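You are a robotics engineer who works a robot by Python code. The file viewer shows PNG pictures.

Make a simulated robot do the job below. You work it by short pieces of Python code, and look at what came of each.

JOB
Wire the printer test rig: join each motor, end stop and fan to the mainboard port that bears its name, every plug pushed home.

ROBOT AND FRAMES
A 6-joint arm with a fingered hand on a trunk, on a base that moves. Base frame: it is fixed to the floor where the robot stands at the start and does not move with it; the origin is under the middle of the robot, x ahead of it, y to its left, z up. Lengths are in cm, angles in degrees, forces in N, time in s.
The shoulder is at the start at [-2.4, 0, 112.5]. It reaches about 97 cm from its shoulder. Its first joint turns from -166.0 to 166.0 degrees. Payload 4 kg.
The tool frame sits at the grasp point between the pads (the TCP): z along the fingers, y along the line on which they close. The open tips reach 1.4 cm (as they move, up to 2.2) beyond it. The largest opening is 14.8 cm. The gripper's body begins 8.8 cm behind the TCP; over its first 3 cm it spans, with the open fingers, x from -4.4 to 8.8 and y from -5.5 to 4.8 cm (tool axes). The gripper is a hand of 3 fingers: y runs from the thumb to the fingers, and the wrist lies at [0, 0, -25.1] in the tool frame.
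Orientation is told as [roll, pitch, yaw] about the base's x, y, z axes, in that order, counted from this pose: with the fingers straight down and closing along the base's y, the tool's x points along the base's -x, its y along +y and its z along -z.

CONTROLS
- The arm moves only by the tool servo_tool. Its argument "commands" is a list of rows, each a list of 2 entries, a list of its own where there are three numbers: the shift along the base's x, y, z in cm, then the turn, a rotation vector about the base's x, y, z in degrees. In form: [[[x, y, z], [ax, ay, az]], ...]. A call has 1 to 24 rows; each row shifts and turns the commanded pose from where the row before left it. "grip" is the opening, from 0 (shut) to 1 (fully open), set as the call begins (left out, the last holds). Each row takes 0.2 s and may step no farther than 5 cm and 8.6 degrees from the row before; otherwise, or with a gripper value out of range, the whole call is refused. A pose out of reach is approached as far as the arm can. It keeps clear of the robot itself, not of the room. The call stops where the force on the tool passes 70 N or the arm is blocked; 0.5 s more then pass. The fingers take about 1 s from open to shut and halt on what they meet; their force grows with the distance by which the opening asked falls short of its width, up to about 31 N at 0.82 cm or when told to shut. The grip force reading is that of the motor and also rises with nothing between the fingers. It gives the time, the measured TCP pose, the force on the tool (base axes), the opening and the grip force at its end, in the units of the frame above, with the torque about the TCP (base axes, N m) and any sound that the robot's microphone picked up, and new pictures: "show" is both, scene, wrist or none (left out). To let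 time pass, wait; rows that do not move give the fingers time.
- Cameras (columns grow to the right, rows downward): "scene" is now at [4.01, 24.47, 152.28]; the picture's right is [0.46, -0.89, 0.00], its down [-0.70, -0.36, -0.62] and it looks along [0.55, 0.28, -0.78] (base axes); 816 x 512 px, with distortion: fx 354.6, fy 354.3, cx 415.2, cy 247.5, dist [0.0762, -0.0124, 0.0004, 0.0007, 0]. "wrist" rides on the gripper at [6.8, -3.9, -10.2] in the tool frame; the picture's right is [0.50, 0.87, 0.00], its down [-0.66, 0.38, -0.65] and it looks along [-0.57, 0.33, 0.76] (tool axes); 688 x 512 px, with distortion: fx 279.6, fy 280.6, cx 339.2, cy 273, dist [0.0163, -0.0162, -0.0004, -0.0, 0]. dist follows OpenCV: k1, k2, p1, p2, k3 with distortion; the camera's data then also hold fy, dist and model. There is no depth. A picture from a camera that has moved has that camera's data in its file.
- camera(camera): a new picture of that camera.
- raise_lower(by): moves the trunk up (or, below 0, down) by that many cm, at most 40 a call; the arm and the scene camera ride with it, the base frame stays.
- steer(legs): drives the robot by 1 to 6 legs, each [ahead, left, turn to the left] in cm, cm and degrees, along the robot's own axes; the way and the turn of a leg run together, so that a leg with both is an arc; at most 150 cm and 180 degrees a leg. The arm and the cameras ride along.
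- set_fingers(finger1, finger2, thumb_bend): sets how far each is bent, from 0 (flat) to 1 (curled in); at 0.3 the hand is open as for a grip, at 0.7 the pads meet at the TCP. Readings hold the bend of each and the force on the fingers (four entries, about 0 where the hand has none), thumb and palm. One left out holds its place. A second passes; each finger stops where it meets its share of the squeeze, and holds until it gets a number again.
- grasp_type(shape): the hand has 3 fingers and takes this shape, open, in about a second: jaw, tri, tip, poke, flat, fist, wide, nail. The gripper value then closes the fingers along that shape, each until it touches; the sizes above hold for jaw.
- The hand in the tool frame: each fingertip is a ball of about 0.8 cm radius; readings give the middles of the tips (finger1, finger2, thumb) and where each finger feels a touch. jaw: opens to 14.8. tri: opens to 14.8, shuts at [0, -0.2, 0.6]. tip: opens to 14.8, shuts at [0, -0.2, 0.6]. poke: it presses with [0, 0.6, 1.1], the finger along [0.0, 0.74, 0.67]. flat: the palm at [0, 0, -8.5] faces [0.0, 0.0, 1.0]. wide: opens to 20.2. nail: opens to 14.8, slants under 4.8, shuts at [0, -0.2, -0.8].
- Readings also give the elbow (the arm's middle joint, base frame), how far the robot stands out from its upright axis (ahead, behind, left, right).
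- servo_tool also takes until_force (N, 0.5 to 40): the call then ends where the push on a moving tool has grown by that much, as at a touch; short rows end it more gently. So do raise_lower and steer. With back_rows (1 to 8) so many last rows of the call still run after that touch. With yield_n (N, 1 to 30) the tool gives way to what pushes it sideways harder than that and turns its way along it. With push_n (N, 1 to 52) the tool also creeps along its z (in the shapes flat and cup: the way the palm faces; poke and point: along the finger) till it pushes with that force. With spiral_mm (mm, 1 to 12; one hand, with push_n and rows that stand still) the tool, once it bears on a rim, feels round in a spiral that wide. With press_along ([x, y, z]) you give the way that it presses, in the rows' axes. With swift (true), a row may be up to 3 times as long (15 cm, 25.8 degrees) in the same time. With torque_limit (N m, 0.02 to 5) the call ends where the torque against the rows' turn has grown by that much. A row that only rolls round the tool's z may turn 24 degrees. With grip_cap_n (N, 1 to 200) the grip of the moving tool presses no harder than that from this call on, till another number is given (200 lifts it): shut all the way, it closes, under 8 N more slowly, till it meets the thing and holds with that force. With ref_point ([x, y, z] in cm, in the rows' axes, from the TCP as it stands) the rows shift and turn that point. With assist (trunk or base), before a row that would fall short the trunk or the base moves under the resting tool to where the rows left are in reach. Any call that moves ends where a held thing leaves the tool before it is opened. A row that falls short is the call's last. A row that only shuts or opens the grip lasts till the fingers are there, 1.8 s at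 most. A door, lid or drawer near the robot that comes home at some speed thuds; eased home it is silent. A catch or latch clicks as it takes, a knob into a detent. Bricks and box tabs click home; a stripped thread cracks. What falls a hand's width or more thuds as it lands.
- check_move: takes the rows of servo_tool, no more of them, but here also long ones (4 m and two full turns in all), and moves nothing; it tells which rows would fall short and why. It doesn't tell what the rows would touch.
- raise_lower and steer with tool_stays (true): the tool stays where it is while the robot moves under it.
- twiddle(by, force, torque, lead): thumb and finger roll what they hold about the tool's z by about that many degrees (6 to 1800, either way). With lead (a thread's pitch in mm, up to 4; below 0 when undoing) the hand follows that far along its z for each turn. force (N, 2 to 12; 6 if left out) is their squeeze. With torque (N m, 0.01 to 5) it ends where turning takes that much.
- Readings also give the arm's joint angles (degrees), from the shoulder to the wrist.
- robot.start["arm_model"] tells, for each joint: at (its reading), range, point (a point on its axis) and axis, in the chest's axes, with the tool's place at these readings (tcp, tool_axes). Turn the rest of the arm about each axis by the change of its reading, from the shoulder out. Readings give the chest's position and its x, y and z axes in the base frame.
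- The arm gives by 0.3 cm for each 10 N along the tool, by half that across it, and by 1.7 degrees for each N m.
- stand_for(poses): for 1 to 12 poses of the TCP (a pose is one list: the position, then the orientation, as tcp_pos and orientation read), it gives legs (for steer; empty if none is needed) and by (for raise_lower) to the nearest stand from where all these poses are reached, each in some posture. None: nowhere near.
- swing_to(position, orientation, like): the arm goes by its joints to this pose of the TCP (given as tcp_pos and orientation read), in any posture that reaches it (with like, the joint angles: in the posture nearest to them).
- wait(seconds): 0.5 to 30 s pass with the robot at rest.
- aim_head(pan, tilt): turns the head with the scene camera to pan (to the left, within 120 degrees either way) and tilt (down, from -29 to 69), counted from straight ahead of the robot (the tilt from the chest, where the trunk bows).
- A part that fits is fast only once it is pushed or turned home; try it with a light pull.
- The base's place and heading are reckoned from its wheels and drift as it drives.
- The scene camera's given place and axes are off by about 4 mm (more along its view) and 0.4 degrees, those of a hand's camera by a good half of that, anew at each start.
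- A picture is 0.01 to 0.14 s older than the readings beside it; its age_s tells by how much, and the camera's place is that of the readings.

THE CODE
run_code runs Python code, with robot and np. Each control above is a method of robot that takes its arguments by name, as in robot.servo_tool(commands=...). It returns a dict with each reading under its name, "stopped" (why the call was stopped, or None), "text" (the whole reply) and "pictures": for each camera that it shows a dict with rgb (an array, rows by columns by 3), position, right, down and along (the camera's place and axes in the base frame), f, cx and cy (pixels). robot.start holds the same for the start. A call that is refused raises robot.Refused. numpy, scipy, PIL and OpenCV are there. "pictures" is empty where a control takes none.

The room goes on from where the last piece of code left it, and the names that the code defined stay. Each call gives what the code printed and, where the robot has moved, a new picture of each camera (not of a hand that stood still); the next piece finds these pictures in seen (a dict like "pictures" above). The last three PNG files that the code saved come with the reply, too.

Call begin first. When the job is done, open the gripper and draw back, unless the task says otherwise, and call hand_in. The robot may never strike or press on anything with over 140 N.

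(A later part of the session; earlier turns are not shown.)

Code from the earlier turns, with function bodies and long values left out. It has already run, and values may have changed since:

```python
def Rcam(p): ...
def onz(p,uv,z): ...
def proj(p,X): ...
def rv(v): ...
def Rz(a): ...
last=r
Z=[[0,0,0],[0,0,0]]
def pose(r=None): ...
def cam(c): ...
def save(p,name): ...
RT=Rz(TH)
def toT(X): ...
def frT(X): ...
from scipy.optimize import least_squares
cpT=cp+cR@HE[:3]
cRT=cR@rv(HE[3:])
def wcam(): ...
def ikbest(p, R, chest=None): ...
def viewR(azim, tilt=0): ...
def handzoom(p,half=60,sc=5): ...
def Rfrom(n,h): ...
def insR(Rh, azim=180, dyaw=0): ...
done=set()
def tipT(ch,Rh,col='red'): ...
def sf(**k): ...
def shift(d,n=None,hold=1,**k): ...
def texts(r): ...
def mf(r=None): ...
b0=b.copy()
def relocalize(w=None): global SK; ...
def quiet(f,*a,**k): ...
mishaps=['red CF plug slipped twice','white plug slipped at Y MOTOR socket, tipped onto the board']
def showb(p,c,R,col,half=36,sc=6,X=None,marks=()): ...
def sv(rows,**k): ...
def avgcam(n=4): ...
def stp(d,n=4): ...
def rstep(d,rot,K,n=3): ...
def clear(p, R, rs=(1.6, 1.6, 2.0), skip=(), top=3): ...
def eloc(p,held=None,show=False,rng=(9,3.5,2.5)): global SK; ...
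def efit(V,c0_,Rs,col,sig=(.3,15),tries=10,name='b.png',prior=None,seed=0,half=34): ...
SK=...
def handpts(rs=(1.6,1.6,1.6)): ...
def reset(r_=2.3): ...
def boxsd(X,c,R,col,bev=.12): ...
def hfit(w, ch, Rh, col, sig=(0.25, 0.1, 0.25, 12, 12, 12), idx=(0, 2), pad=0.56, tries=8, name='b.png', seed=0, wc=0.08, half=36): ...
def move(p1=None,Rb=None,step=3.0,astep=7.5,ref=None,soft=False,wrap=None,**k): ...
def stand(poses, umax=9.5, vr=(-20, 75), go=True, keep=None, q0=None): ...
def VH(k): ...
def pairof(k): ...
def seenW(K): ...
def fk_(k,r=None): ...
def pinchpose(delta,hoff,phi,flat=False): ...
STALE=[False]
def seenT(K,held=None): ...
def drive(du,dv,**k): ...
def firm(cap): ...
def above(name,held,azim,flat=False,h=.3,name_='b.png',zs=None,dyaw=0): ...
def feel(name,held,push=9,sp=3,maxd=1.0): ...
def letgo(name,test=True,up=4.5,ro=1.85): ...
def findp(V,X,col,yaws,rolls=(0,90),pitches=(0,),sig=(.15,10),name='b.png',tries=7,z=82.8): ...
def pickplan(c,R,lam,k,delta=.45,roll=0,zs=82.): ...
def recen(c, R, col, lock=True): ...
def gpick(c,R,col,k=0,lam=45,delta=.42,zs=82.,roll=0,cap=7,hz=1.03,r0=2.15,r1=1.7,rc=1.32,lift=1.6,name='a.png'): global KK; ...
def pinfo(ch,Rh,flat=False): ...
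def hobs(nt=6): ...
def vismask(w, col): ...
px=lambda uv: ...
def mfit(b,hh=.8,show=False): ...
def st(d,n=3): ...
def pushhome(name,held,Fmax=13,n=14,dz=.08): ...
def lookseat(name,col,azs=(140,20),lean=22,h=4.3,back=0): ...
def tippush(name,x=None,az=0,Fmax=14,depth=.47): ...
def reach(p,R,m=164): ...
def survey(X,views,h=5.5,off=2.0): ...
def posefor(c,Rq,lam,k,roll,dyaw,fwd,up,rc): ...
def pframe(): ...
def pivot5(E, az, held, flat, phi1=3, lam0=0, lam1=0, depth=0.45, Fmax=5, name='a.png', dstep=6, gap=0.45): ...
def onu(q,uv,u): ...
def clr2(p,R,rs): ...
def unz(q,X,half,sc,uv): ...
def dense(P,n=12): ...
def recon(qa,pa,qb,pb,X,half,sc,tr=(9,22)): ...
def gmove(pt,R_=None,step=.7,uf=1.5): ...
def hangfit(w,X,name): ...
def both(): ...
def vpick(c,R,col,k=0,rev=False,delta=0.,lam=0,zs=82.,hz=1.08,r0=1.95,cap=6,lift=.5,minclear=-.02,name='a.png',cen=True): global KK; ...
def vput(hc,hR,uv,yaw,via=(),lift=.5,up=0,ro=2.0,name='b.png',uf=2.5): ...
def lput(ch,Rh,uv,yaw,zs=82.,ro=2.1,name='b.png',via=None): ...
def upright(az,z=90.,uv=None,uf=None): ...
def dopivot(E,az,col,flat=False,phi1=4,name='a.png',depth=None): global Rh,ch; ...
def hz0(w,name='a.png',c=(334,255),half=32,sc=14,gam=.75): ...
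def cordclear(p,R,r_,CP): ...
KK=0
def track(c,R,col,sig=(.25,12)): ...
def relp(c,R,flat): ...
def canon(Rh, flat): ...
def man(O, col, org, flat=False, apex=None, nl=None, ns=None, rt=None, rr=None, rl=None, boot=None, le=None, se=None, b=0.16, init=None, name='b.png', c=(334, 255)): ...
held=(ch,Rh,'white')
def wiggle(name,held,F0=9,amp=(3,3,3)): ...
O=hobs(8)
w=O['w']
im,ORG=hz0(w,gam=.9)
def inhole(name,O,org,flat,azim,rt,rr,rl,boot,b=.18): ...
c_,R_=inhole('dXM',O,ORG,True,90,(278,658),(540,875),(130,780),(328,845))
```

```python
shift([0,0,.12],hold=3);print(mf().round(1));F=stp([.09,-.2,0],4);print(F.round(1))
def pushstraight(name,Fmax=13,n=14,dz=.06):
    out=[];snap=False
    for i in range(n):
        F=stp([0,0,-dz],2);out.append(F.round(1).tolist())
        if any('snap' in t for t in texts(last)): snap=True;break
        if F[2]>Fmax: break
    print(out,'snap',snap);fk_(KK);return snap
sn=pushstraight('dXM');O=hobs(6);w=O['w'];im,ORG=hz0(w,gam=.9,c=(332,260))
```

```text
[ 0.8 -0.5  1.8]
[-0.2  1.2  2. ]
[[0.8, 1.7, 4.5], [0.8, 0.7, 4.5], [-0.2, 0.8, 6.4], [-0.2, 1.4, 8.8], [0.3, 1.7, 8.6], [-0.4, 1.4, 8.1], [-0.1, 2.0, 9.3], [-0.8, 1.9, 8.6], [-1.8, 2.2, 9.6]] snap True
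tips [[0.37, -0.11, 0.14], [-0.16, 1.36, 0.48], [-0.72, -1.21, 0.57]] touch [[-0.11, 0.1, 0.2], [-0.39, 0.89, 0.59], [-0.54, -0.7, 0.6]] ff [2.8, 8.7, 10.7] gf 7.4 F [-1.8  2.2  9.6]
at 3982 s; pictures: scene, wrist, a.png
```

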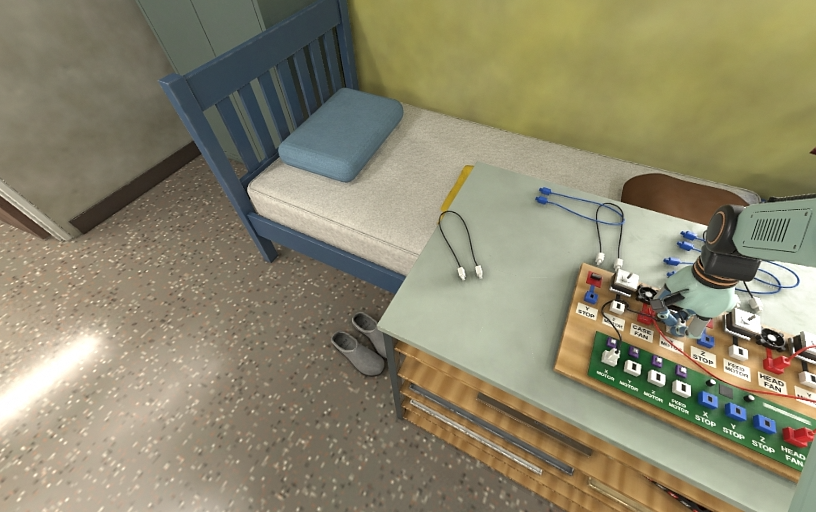

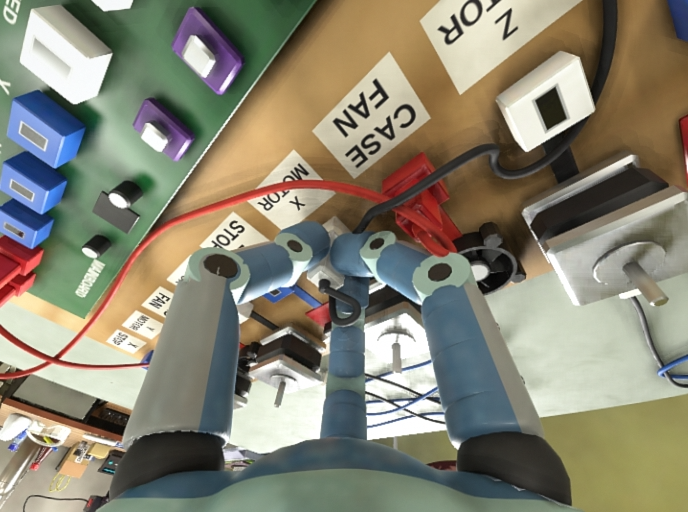

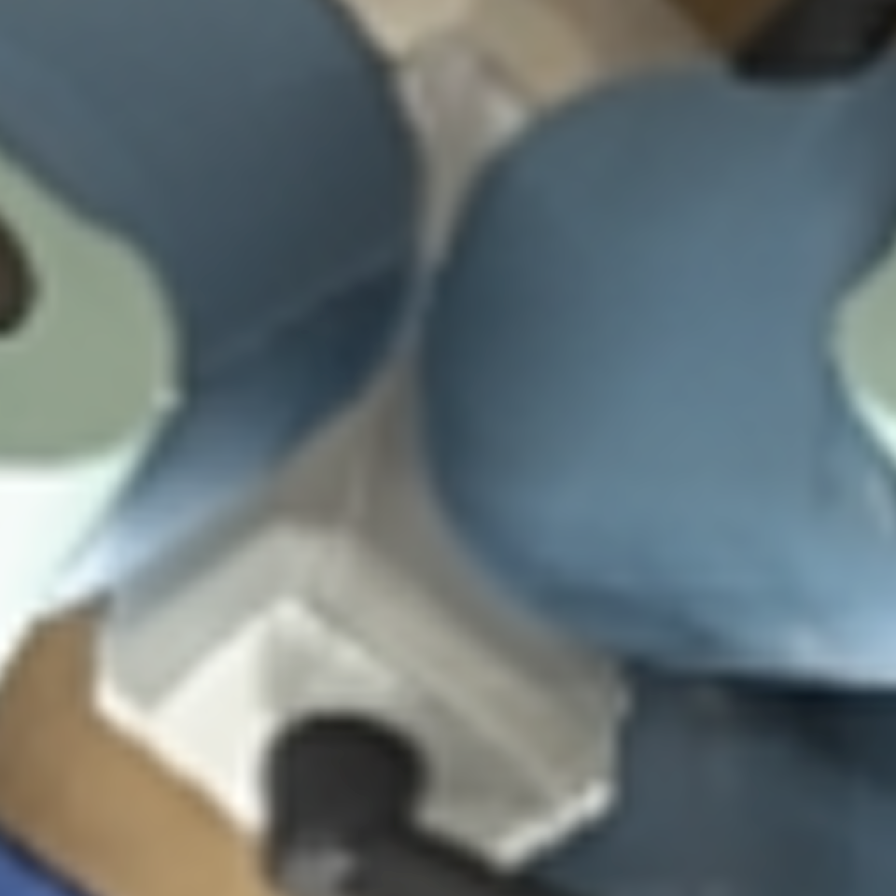

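```python
done.add('dXM');F=stp([-.03,.04,.25],3);print(F.round(1),{k:v for k,v in last.items() if 'bend' in k})
sf(finger1=.70,finger2=.61,thumb_bend=.61);fk_(0);g=[wcam()]
r=sv([[[0,0,.3],[0,0,0]]]*5+[Z],until_force=2.);print(r['stopped'],r['finger forces']);g.append(wcam())
sf(finger1=.6,finger2=.55,thumb_bend=.58);g.append(wcam())
r=sv([[[0,0,.5],[0,0,0]]]*8+[Z],until_force=1.5);print(r['stopped'],r['finger forces']);g.append(wcam())
save(np.hstack([handzoom(q,70,3) for q in g]),'a.png')
```

```text
[-0.7  0.8  7. ] {'bend': [0.73, 0.68, 0.67]}
tips [[0.56, 0.06, 0.34], [-0.42, 1.53, 0.3], [-1.28, -2.19, 0.55]] touch [] ff [0.2, 0.2, 0.1] gf 0.4 F [0.3 0.4 4. ]
None [0.1, 0.0, 0.0, 0.0, 0.0, 0.0]
None [0.0, 0.0, 0.1, 0.1, 0.1, 0.0]
at 3989 s; pictures: scene, wrist, a.png
```

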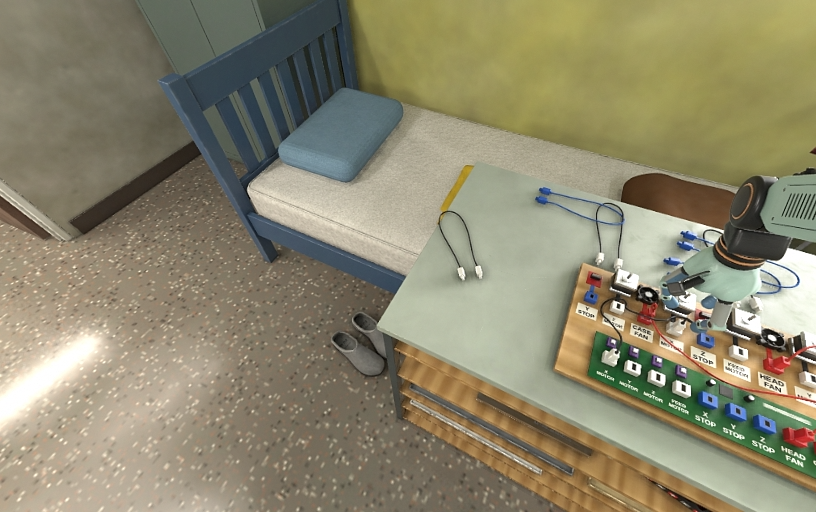

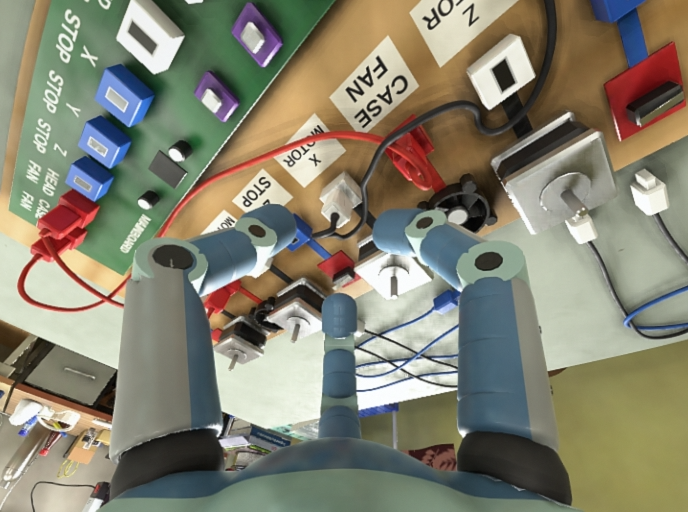

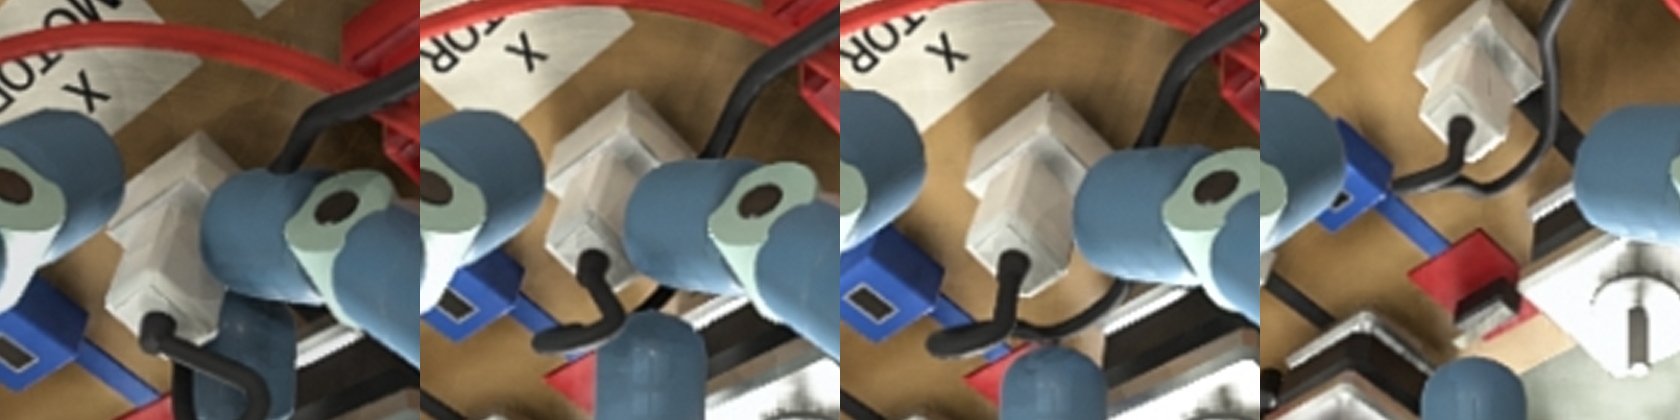

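```python
print(done); mishaps.append('opening finger touched the X motor edge with ~4 N')
shift([0,0,3]);reset(2.8);move(frT([60,45,96]),viewR(200,5),step=3);drive(-1,28)
X1=frT([63.3,65,82.8]);X2=frT([60.8,68.4,82.8]);V=survey((X1+X2)/2,[(250,15),(150,15)],h=6.5)
c1,R1=findp(V,X1,'white',(213,),rolls=(0,),name='a.png');c2,R2=findp(V,X2,'white',(213,),rolls=(0,),name='b.png')
```

```text
{'pHF', 'pXM', 'dCF', 'dHF', 'dXM', 'pCF'}
base [ 7.79 60.9 ] 23.5 None
efit [(-147, [62.03, 65.02, 82.85], [-146.0, 2.0, 12.0]), (-147, [62.03, 65.02, 82.85], [-146.0, 2.0, 12.0]), (-147, [62.03, 65.02, 82.85], [-146.0, 2.0, 12.0])]
efit [(-139, [59.73, 68.54, 82.88], [-146.0, -2.0, 21.0]), (-139, [59.75, 68.54, 82.87], [-147.0, -2.0, 22.0]), (-138, [59.75, 68.56, 82.85], [-146.0, -1.0, 19.0])]
at 4003 s; pictures: scene, wrist, a.png, b.png
```

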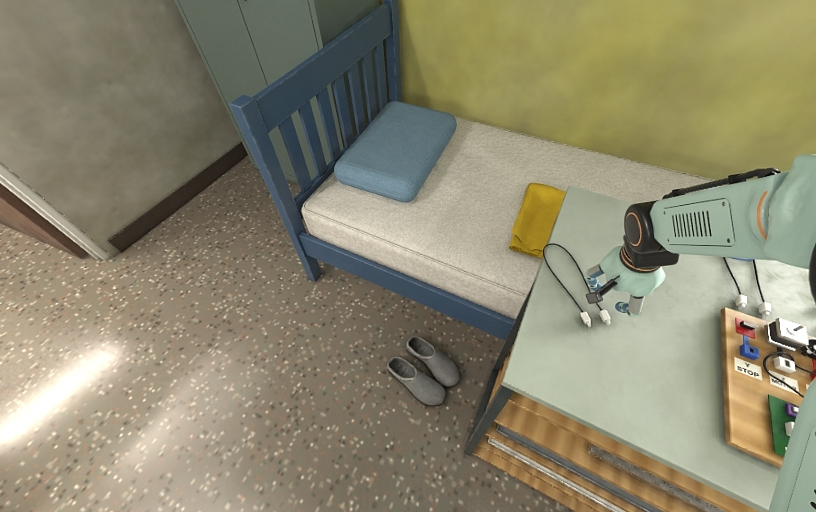

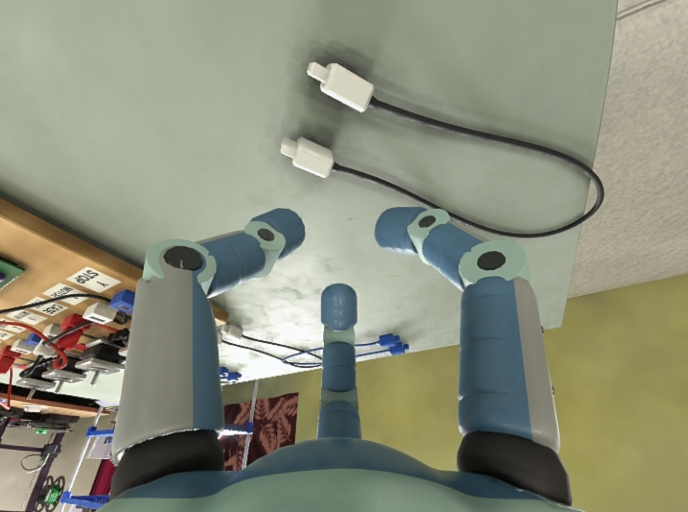

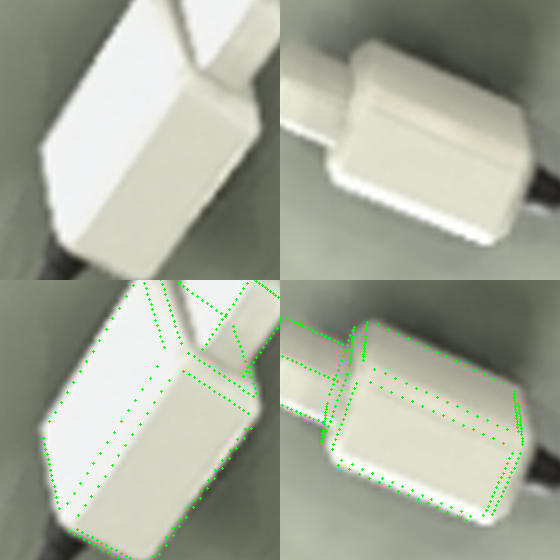

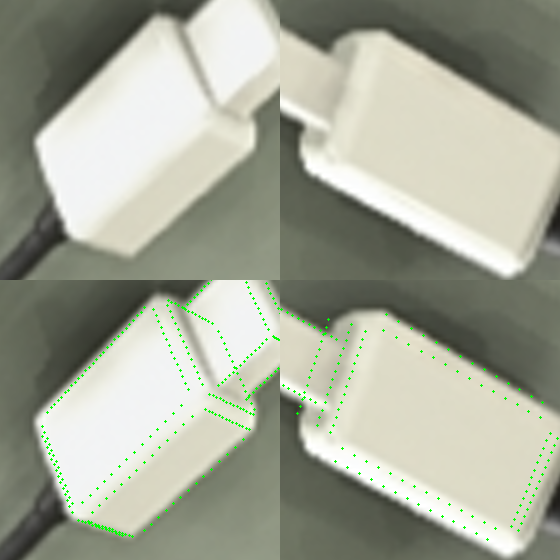

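```python
def plugclear(p,R,r_,c2,R2,col):
    S=handpts((r_,)*3)[:36];d=boxsd(S[:,:3]@R.T+p,c2,R2,col)-S[:,3];return round(float(d.min()),2),int(d.argmin())
for lam in (40,44):
    p_,R_=pickplan(c1,R1,lam,0);print(lam,plugclear(p_,R_,2.05,c2,R2,'white'),ikbest(p_,R_))
p_,R_=pickplan(c1,R1,42,0);stand([(p_+[0,0,4],R_),(p_,R_)],vr=(47,78))
V=survey(c1,[(245,15),(160,15)],h=6);c1,R1=efit(V,c1,[R1],'white',sig=(.3,6),tries=4,name=None)
gpick(c1,R1,'white',k=0,lam=42,r0=2.05)
ch,Rh=pinchpose(.45,.25,44);ch,Rh=hfit(avgcam(),ch,Rh,'white',sig=(.15,.15,.15,8,8,8),idx=pairof(KK),pad=.6);print(pinfo(ch,Rh))
```

```text
40 (0.29, 14) (array([ -12.,   77.,    0.,   26.,  -17.,  106., -142.]), True)
44 (0.27, 14) (array([ -12.,   83.,    0.,   16.,  -18.,  114., -143.]), False)
stand 15 9.5 75.0 from 7.8 60.9
base [ 9.4  75.15] 24.3 None
efit [(-153, [62.05, 64.87, 82.85], [-146.0, 1.0, 12.0]), (-153, [62.05, 64.87, 82.85], [-146.0, 1.0, 12.0])]
clear [(0.21, 'table', 'f20'), (18.52, 'board', 'th3'), (19.86, 'dYSstop', 'cam')]
recen [-0.16 -0.06] -2.0 -54.8
height 0.99 tips [[1.33, -0.01, 0.44], [-0.68, 1.29, 0.56], [-0.77, -1.3, 0.64]] touch [None, [-0.66, 0.62, 0.57], [-0.99, -0.93, 1.18]] ff [0.1, 1.0, 2.6] gf 1.1 F [ 0.2 -0.5  1.4]
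tips [[1.07, -0.01, 0.31], [-0.63, 1.14, 0.52], [-0.65, -1.15, 0.48]] touch [[0.62, 0.07, 0.87], [-0.71, 0.61, 0.46], [-0.69, -0.69, 0.52]] ff [1.0, 4.0, 4.1] gf 4.7 F [ 0.  -0.   0.6]
tips [[1.04, 0.0, 0.42], [-0.65, 1.11, 0.41], [-0.65, -1.15, 0.48]] touch [[0.59, -0.13, 0.97], [-0.62, 0.63, 0.51], [-0.65, -0.68, 0.46]] ff [1.3, 6.3, 6.3] gf 6.9 F [-0.   0.1 -0.3]
-14.0 {'c': [-0.46, -0.04, 0.99], 'phi': 43.6, 'yaw': 1.0, 'roll': -0.4}
-12.8 {'c': [-0.37, -0.03, 0.95], 'phi': 40.4, 'yaw': 0.4, 'roll': -4.7}
-12.1 {'c': [-0.46, -0.02, 0.99], 'phi': 42.5, 'yaw': 0.2, 'roll': -2.7}
pinch in plug [[-0.53, -1.17, 0.25], [-0.52, 1.09, 0.21]]
(np.float64(0.5264397686596338), np.float64(0.23163875162586572), np.float64(43.58987103608537))
at 4030 s; pictures: scene, wrist, a.png, b.png
```

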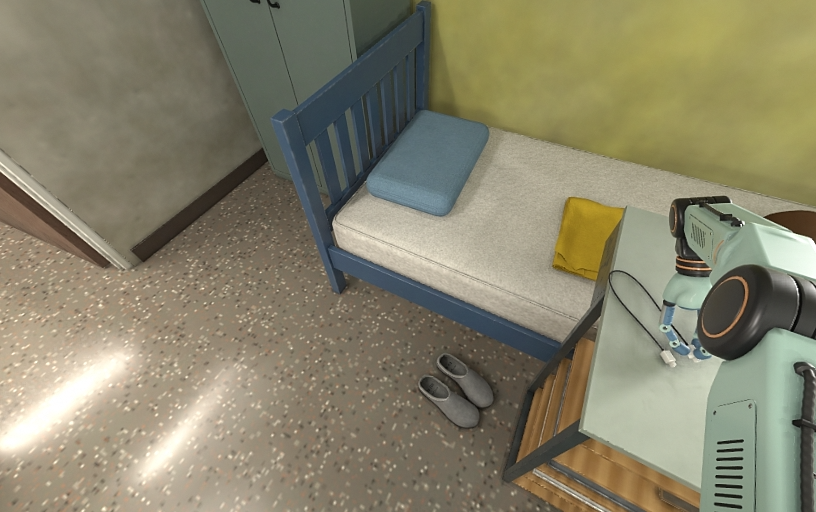

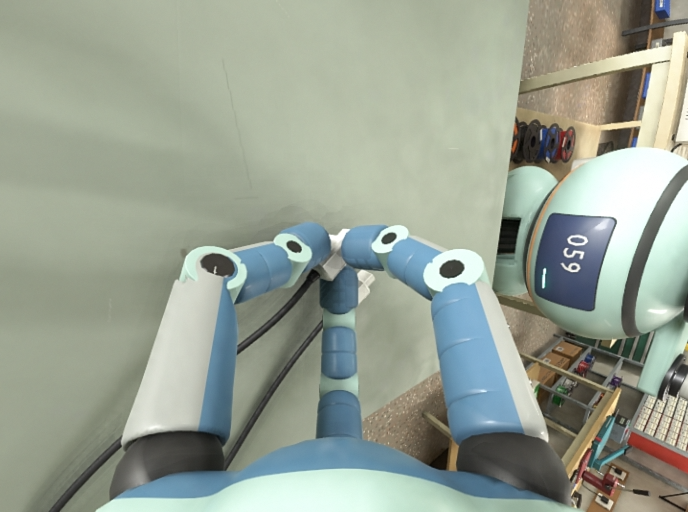

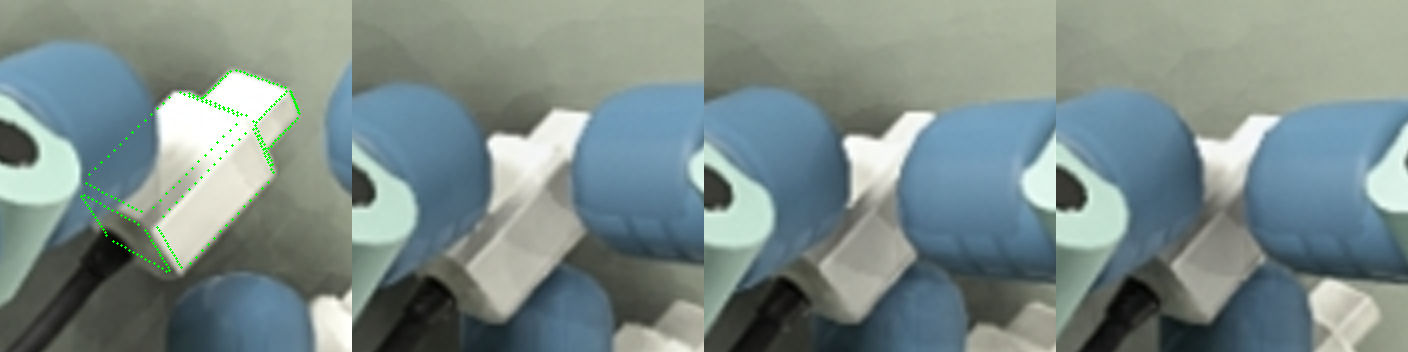

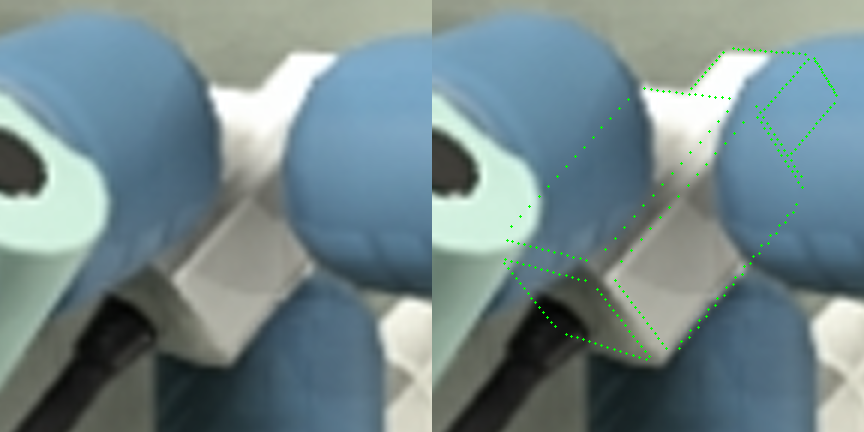

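```python
def swingdown(wall,az,col,cap=14,flat=False,phi1=4):
    global O,ORG
    e=np.array([np.cos(np.radians(az)),np.sin(np.radians(az)),0]);dopivot(lambda:SK[wall]+e*.965,az,col,flat=flat,phi1=phi1,name='c.png')
    firm(cap);O=hobs(10);_,ORG=hz0(O['w'],gam=.85,c=(333,257));print((O['TT']@VH(0)).round(2).tolist(),(O['TP']@VH(0)).round(2).tolist(),O['FF'].round(1))
upright(10,89,(60,60));drive(0,-30,tool_stays=True);upright(330,90,(61,50),uf=2.);upright(270,90.5,(64,40),uf=2.);fk_(0)
swingdown('dYS',270,'white')
```

```text
base [ 9.8  45.49] 24.4 None
tips [[0.96, -0.1, 0.42], [-0.62, 1.04, 0.49], [-0.65, -1.15, 0.48]] touch [[0.52, -0.06, 0.85], [-0.66, 0.46, 0.52], [-0.77, -0.65, 0.42]] ff [0.4, 6.6, 6.6] gf 7.5 F [ 0.1 -1.   0.1]
delta,hoff,phi 0.49 0.21 44
wall at 1.58 nominal 1.87 height 1.64 1.18
[(1.8, -0.1, 6.6, 0.0), (1.5, 0.1, 5.7, 0.6), (1.2, -0.2, 5.4, 0.5), (2.0, 0.1, 5.5, 0.6), (1.5, -0.1, 5.5, 0.7), (1.3, -0.1, 5.4, 0.7)]
tips [[0.57, 0.05, 0.11], [-0.36, 1.18, 0.44], [-0.61, -1.2, 0.53]] touch [[0.04, 0.14, 0.3], [-0.51, 0.57, 0.54], [-0.55, -0.59, 0.56]] ff [1.1, 5.6, 5.5] gf 7.2 F [-0.1  0.4  0.1]
-24.6 {'c': [-0.71, -0.04, 1.0], 'phi': 13.0, 'yaw': -3.1, 'roll': -4.2}
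-24.1 {'c': [-0.71, -0.03, 0.97], 'phi': 12.7, 'yaw': -2.5, 'roll': -4.9}
-23.3 {'c': [-0.7, -0.09, 0.89], 'phi': 13.3, 'yaw': -2.6, 'roll': -3.2}
pinch in plug [[-0.53, -1.22, 0.38], [-0.37, 1.16, 0.29]]
tips [[0.51, 0.02, 0.19], [-0.23, 1.14, 0.44], [-0.71, -1.13, 0.64]] touch [[-0.04, 0.16, 0.37], [-0.33, 0.56, 0.49], [-0.52, -0.61, 0.65]] ff [5.2, 7.9, 8.8] gf 9.9 F [ 0.   0.1 -0.1]
[[-0.06, 0.14, 0.29], [-0.37, 0.56, 0.58], [-0.55, -0.59, 0.62]] [[0.51, 0.02, 0.19], [-0.23, 1.14, 0.44], [-0.71, -1.13, 0.64]] [5.2 7.9 8.7]
at 4073 s; pictures: scene, wrist, c.png, b.png, a.png
```

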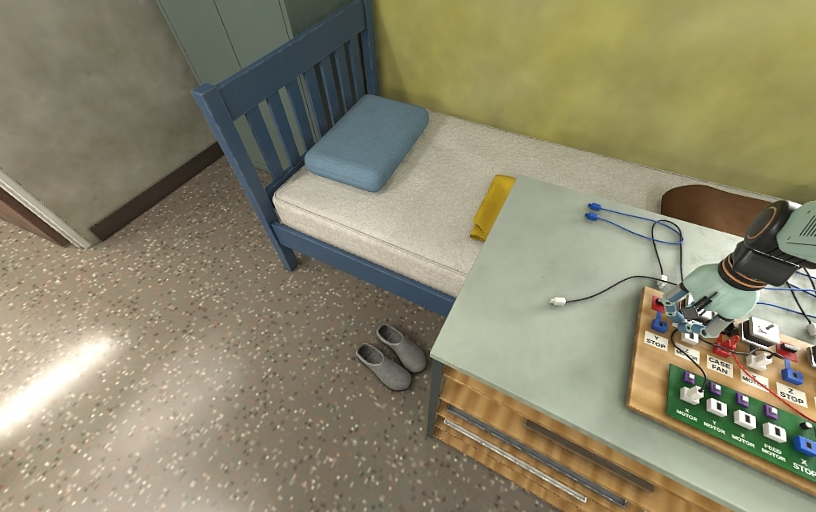

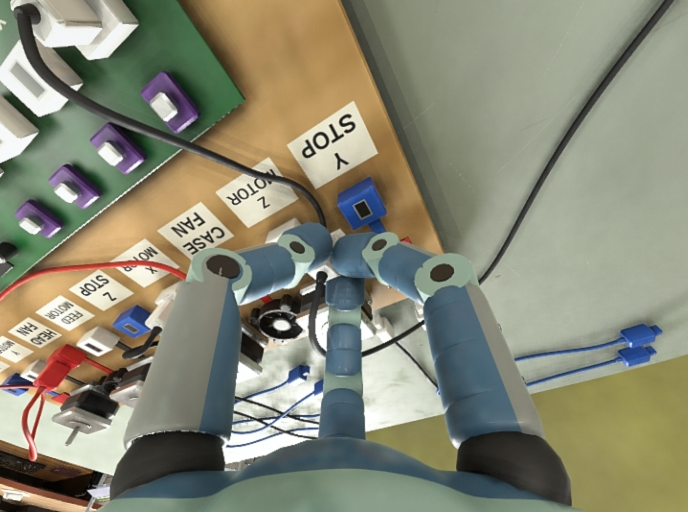

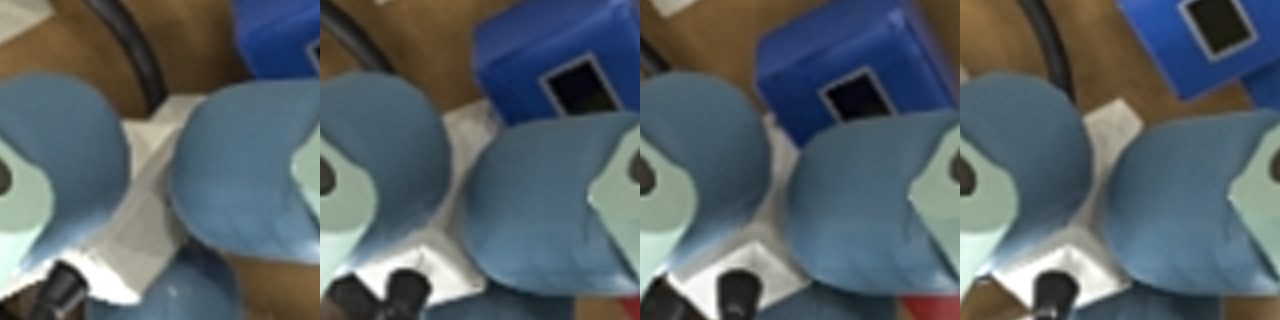

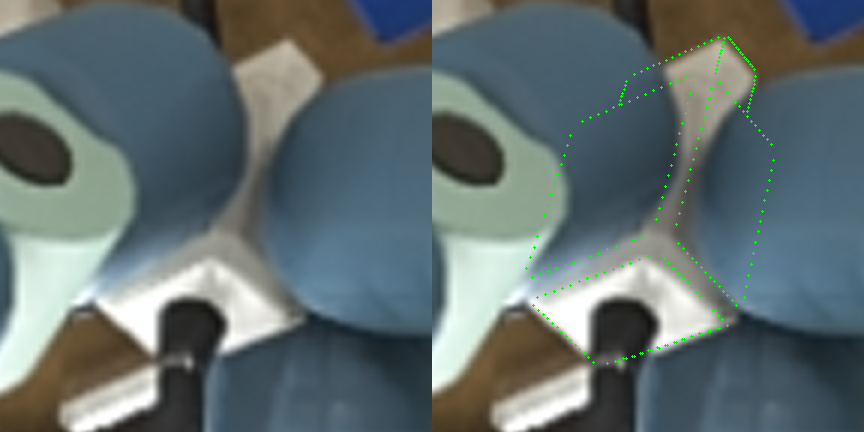

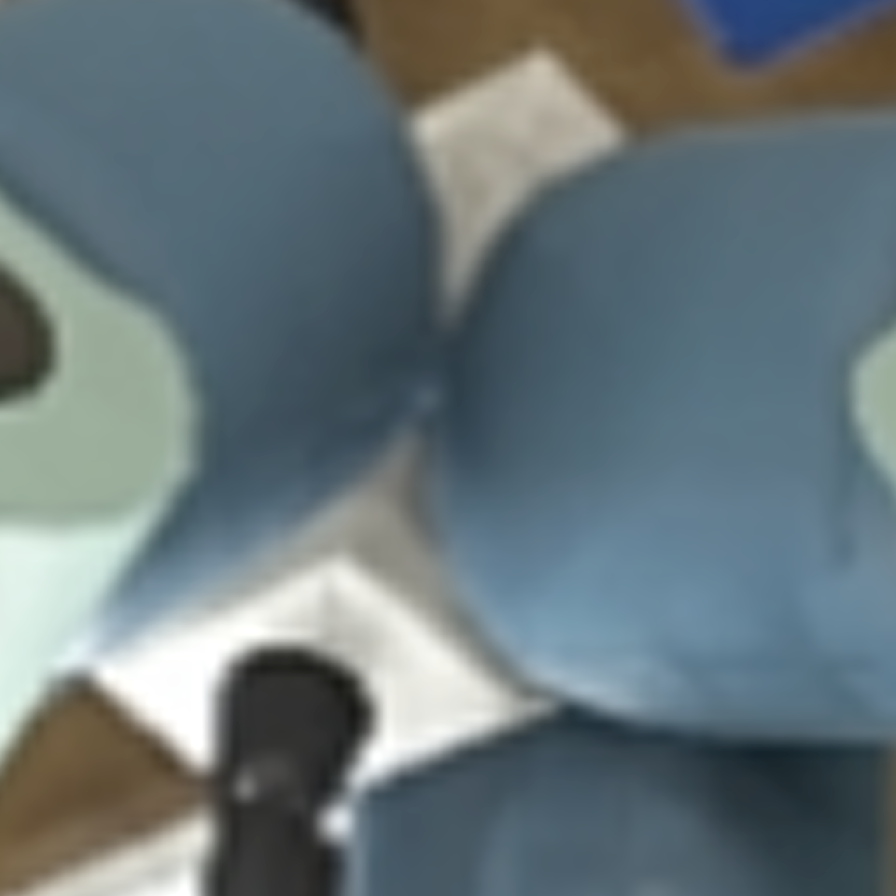

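```python
ch,Rh=man(O,'white',ORG,apex=(545,48),nl=(420,122),ns=(625,135),rt=(340,555),rr=(520,705),rl=(110,665),boot=(295,705),le=(375,790),c=(333,257),name='a.png')
held=(ch,Rh,'white');Ri=insR(Rh,180);pf=frT(SK['dZM']-[0,0,.8])-Ri@tipT(ch,Rh,'white');print(clear(pf,Ri,(.55,1.2,1.3),top=4),clear(pf,Ri,(1.8,1.8,1.8),top=3))
w=above('dZM',held,180);eloc(w,held,show=True);print(SK['dZM'])
```

```text
5.9 {'c': [-0.7, 0.06, 1.0], 'phi': 14.5, 'yaw': -1.5, 'roll': -12.3} tip [-0.24  0.01  2.79] T [[-0.53, -0.24, 0.77], [-0.34, -0.57, 0.31], [-0.31, 0.59, 0.37]] sd [0.03 0.02 0.05 0.64 0.76 1.68] [-0.3, 0.2, 0.6, 0.6, -0.3, 0.4, -0.7, 1.9, 0.9, -0.5, 0.3, 0.4, -2.0, -0.6, -0.2, -0.7, -0.1, -0.1, 0.1, 0.2, 0.4, -0.1]
[(0.22, 'dZM', 'f10'), (1.09, 'dCFplug', 'th3'), (1.17, 'board', 'f10'), (2.26, 'dCF', 'th2')] [(0.63, 'dZM', 'th0'), (0.71, 'dCFplug', 'th3'), (0.85, 'board', 'f10')]
no board fix
tip-hole [-0.01  0.01  0.2 ] tilt [-0.2  0.3] twist 0.1 F [ 0.  -0.4  0.1]
[65.35 35.76 85.08]
at 4080 s; pictures: scene, wrist, a.png, b.png
```

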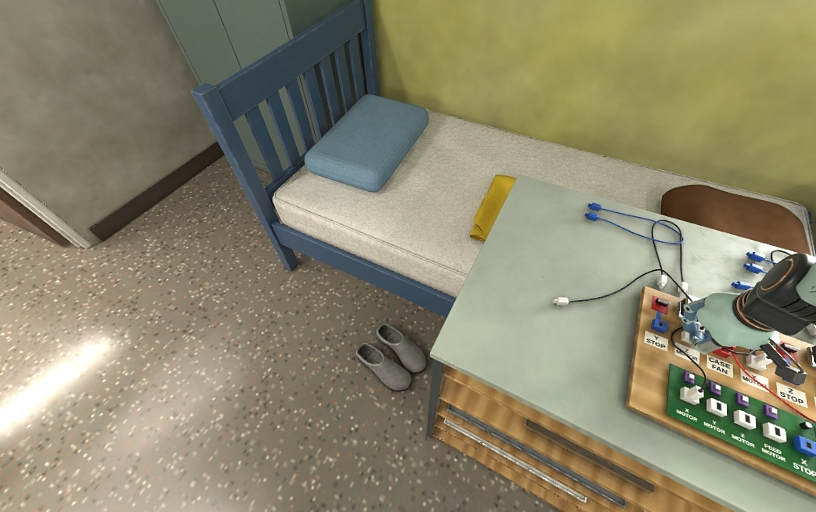

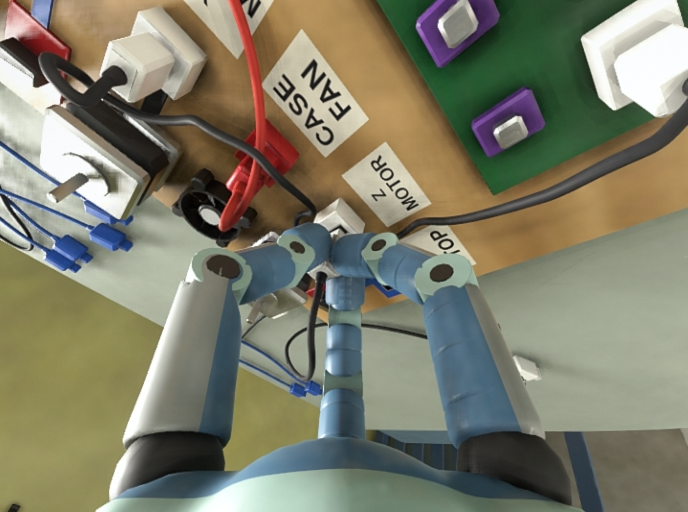

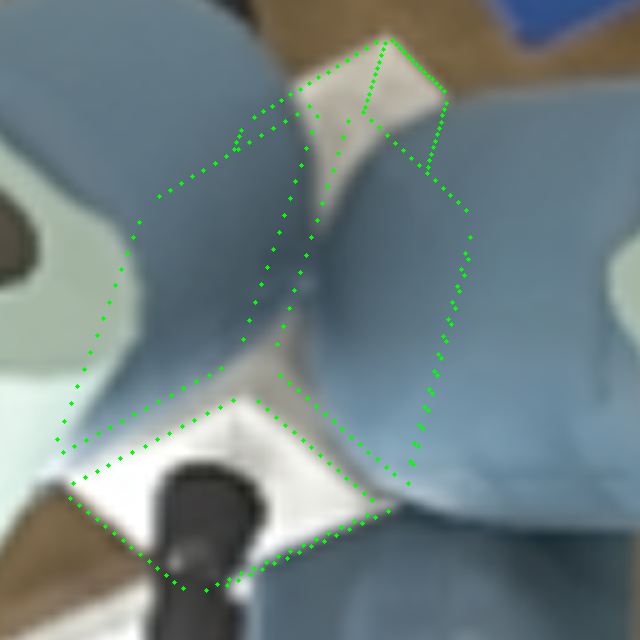

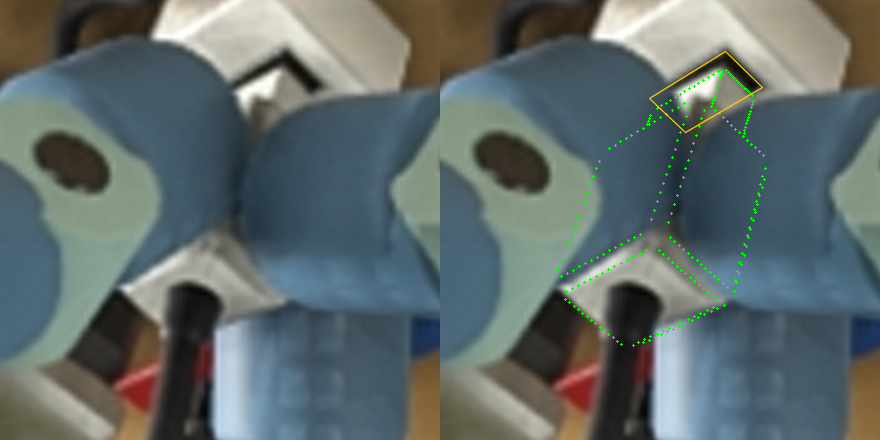

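```python
def refix(held=None):
    global SK
    w=wcam();r=eloc(w,held)
    if STALE[0] or (r is not None and np.hypot(*r[1][:2])>.3):
        quiet(relocalize,w);r=eloc(w,held)
    if r is None: print('no board fix'+(' STALE' if STALE[0] else ''))
    else: SK=dict(r[0]);b0[:2]=SK['pXS'][:2];STALE[0]=False
    return w
def seat(name,held,push=9,Fmax=13):
    ch,Rh,col=held;K=tipT(ch,Rh,col);e=feel(name,held,push=push);sn=SNAP[0]
    if not sn and e[2]<-.3:
        F=mf();shift([0,0,max(0,F[2]-2)/28],hold=2);F=stp([-e[0]*.7,-e[1]*.7,0],3);print('recentred',F.round(1));sn=pushstraight(name,Fmax)
    return sn
SNAP=[False]
def feel(name,held,push=9,sp=3,maxd=1.0):
    ch,Rh,col=held;K=tipT(ch,Rh,col);SNAP[0]=False
    for i in range(int(maxd/.08)):
        F=stp([0,0,-.08],3)
        if F[2]>1.5: break
    w=wcam();print('touch',(toT(seenW(K))-SK[name]).round(2),F.round(1));g=[w]
    r=sv([Z]*4,push_n=push,spiral_mm=sp,press_along=[0,0,-1.]);print(texts(r));SNAP[0]=any('heard: snap' in t for t in texts(r))
    r=sv([Z]*3);SNAP[0]|=any('heard: snap' in t for t in texts(r));Q=toT(seenW(K));print('after',(Q-SK[name]).round(2),mf().round(1));fk_(KK);g.append(wcam())
    save(np.hstack([handzoom(q,44,5) for q in g]),'a.png');return Q-SK[name]
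sn=seat('dZM',held);print(sn)
```

```text
touch [-0.09  0.1  -0.05] [-0.  -0.7  2.2]
['stopped in row 4: it sank and bears again, or is held from two sides; the commanded pose is now the measured one']
after [-0.36  0.   -0.65] [0.4 0.6 2.2]
tips [[0.29, -0.08, 0.09], [-0.25, 1.05, 0.53], [-0.63, -1.19, 0.64]] touch [[-0.23, 0.05, 0.24], [-0.41, 0.53, 0.56], [-0.59, -0.55, 0.57]] ff [6.5, 15.0, 15.1] gf 13.7 F [0.4 0.6 2.2]
recentred [-2.1 -0.2  2.5]
[[-3.4, 0.5, 4.9], [-3.6, 0.5, 4.2], [-3.7, 0.7, 6.9], [-3.1, 0.7, 6.3], [-3.7, 0.8, 6.4], [-2.7, 0.8, 7.4], [-2.8, 0.7, 6.7]] snap True
tips [[0.35, 0.05, 0.16], [-0.25, 1.05, 0.53], [-0.6, -0.94, 0.56]] touch [[-0.25, 0.1, 0.42], [-0.33, 0.65, 0.52], [-0.67, -0.54, 0.52]] ff [6.1, 16.5, 15.7] gf 13.4 F [-2.8  0.7  6.7]
True
at 4108 s; pictures: scene, wrist, a.png
```

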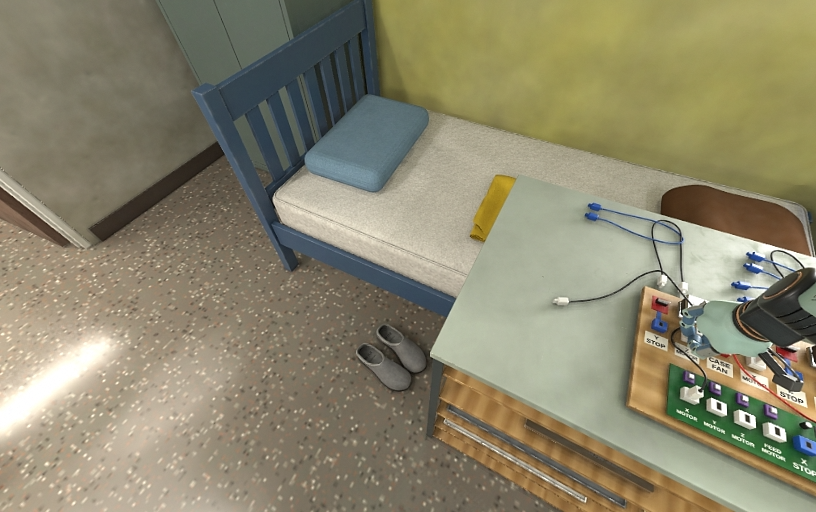

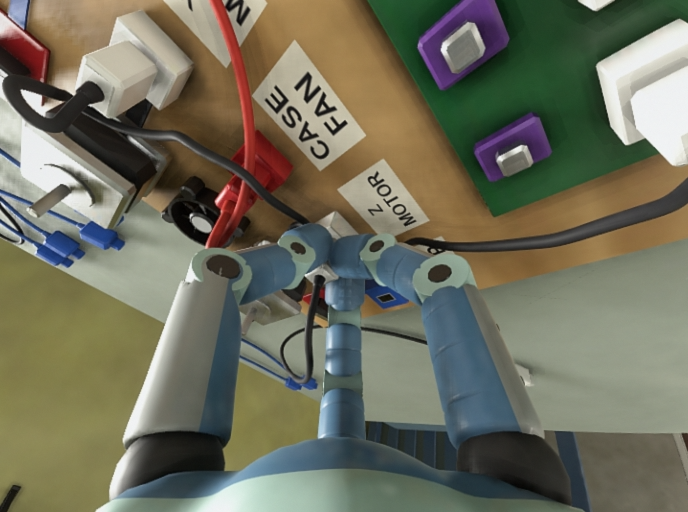

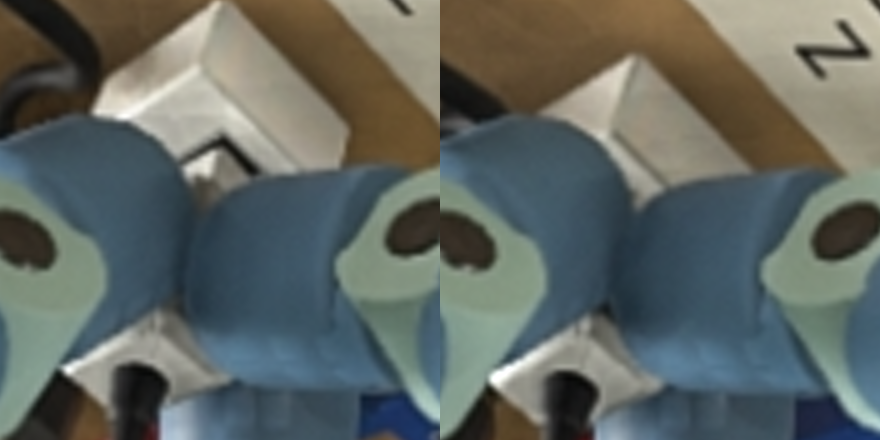

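```python
def release(name,test=True):
    F=mf();stp(np.clip(np.r_[F[:2]*.04,max(0,F[2]-2)/28],-.2,.3),2);ok=letgo(name,test=test);reset(2.8);return ok
print(release('dZM'));s=cam('scene');X2=onz(s,np.array([560,301.]),82.8);print(toT(X2))
shift([0,0,3]);V=survey(X2,[(240,15),(130,15)],h=6.5)
c2,R2=findp(V,X2,'white',(100,130,160),rolls=(0,90),name='b.png',tries=9)
```

```text
push [-1.2  2.1  6.6] []
pull [ 0.2  0.3 -2.7] []
tips [[1.86, 0.02, 0.59], [-0.91, 1.63, 0.59], [-0.94, -1.66, 0.49]] touch [] ff [0.0, 0.0, 0.0] gf 0.1 F [-0.2 -0.  -1. ]
up None [0.1, 0.1, 0.0, 0.0, 0.0, 0.1]
True
[63.36 59.43 82.8 ]
efit [(-127, [63.39, 58.89, 82.66], [113.0, 1.0, 0.0]), (-127, [63.39, 58.89, 82.66], [113.0, 1.0, 0.0]), (-126, [63.4, 58.88, 82.63], [114.0, 0.0, 0.0])]
at 4132 s; pictures: scene, wrist, b.png
```

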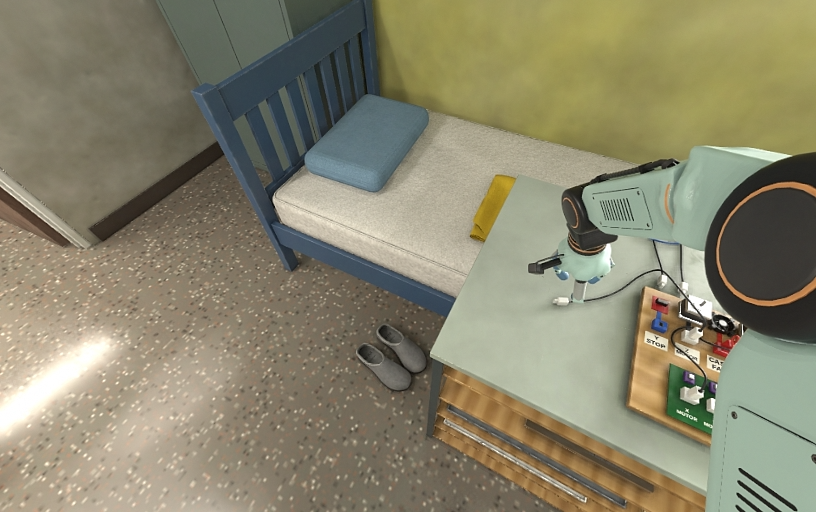

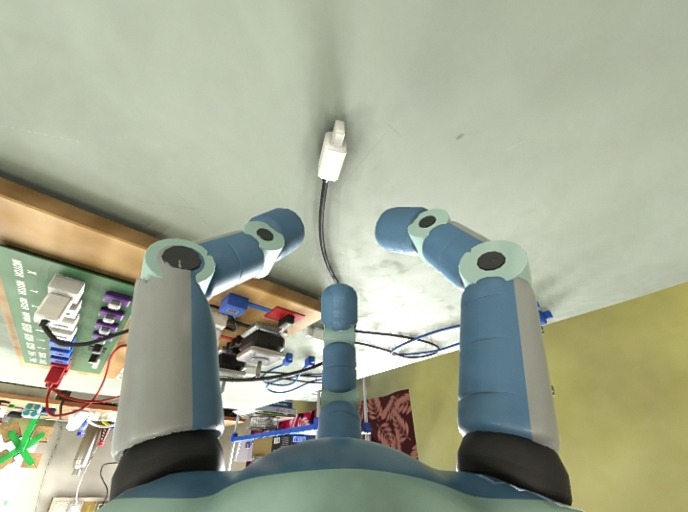

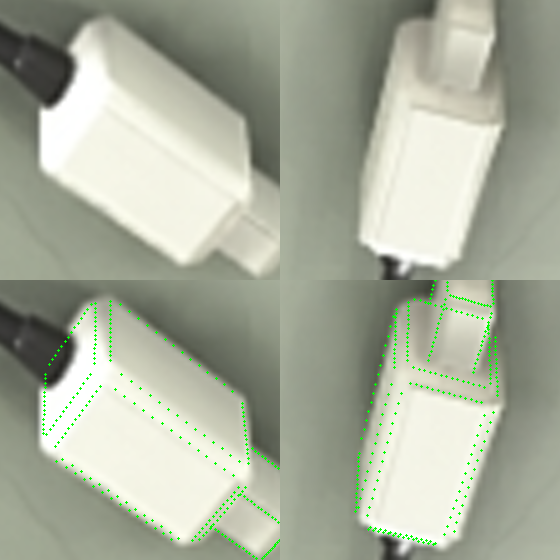

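```python
def take(c,R,col,lam=42,**k):
    global ch,Rh
    gpick(c,R,col,k=0,lam=lam,**k)
    ch,Rh=pinchpose(.48,.25,44);ch,Rh=hfit(avgcam(),ch,Rh,col,sig=(.15,.15,.15,8,8,8),idx=pairof(KK),pad=.6);print(np.round(pinfo(ch,Rh),2))
p_,R_=pickplan(c2,R2,42,0);print(ikbest(p_,R_));take(c2,R2,'white')
```

```text
(array([  2.,  58.,   0.,  70.,  40.,  71., -78.]), True)
clear [(0.16, 'table', 'f20'), (7.01, 'board', 'body'), (7.36, 'dYSstop', 'body')]
recen [0.04 0.23] 1.0 -54.6
height 1.03 tips [[1.38, -0.01, 0.59], [-0.7, 1.32, 0.62], [-0.77, -1.29, 0.58]] touch [None, [-0.58, 0.67, 0.6], [-1.07, -0.97, 1.25]] ff [0.0, 0.5, 2.3] gf 0.8 F [-0.7 -0.2  2.8]
tips [[1.08, -0.0, 0.44], [-0.62, 1.13, 0.4], [-0.74, -1.22, 0.56]] touch [[0.68, -0.04, 0.9], [-0.52, 0.59, 0.53], [-0.72, -0.57, 0.46]] ff [2.1, 4.2, 3.9] gf 4.9 F [-0.4  0.2  1.3]
tips [[0.93, 0.04, 0.46], [-0.6, 1.08, 0.49], [-0.74, -1.22, 0.59]] touch [[0.37, -0.06, 0.93], [-0.56, 0.54, 0.42], [-0.7, -0.66, 0.54]] ff [1.4, 6.4, 6.2] gf 7.4 F [ 0.  -0.3 -0. ]
-15.0 {'c': [-0.43, -0.04, 0.88], 'phi': 37.8, 'yaw': 0.2, 'roll': -7.5}
-14.8 {'c': [-0.46, -0.05, 0.92], 'phi': 38.9, 'yaw': 1.1, 'roll': -6.2}
-14.0 {'c': [-0.49, 0.01, 1.03], 'phi': 38.9, 'yaw': 1.5, 'roll': -6.0}
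pinch in plug [[-0.41, -1.12, -0.04], [-0.43, 1.18, 0.09]]
[ 0.42  0.02 37.69]
at 4150 s; pictures: scene, wrist, a.png, b.png
```

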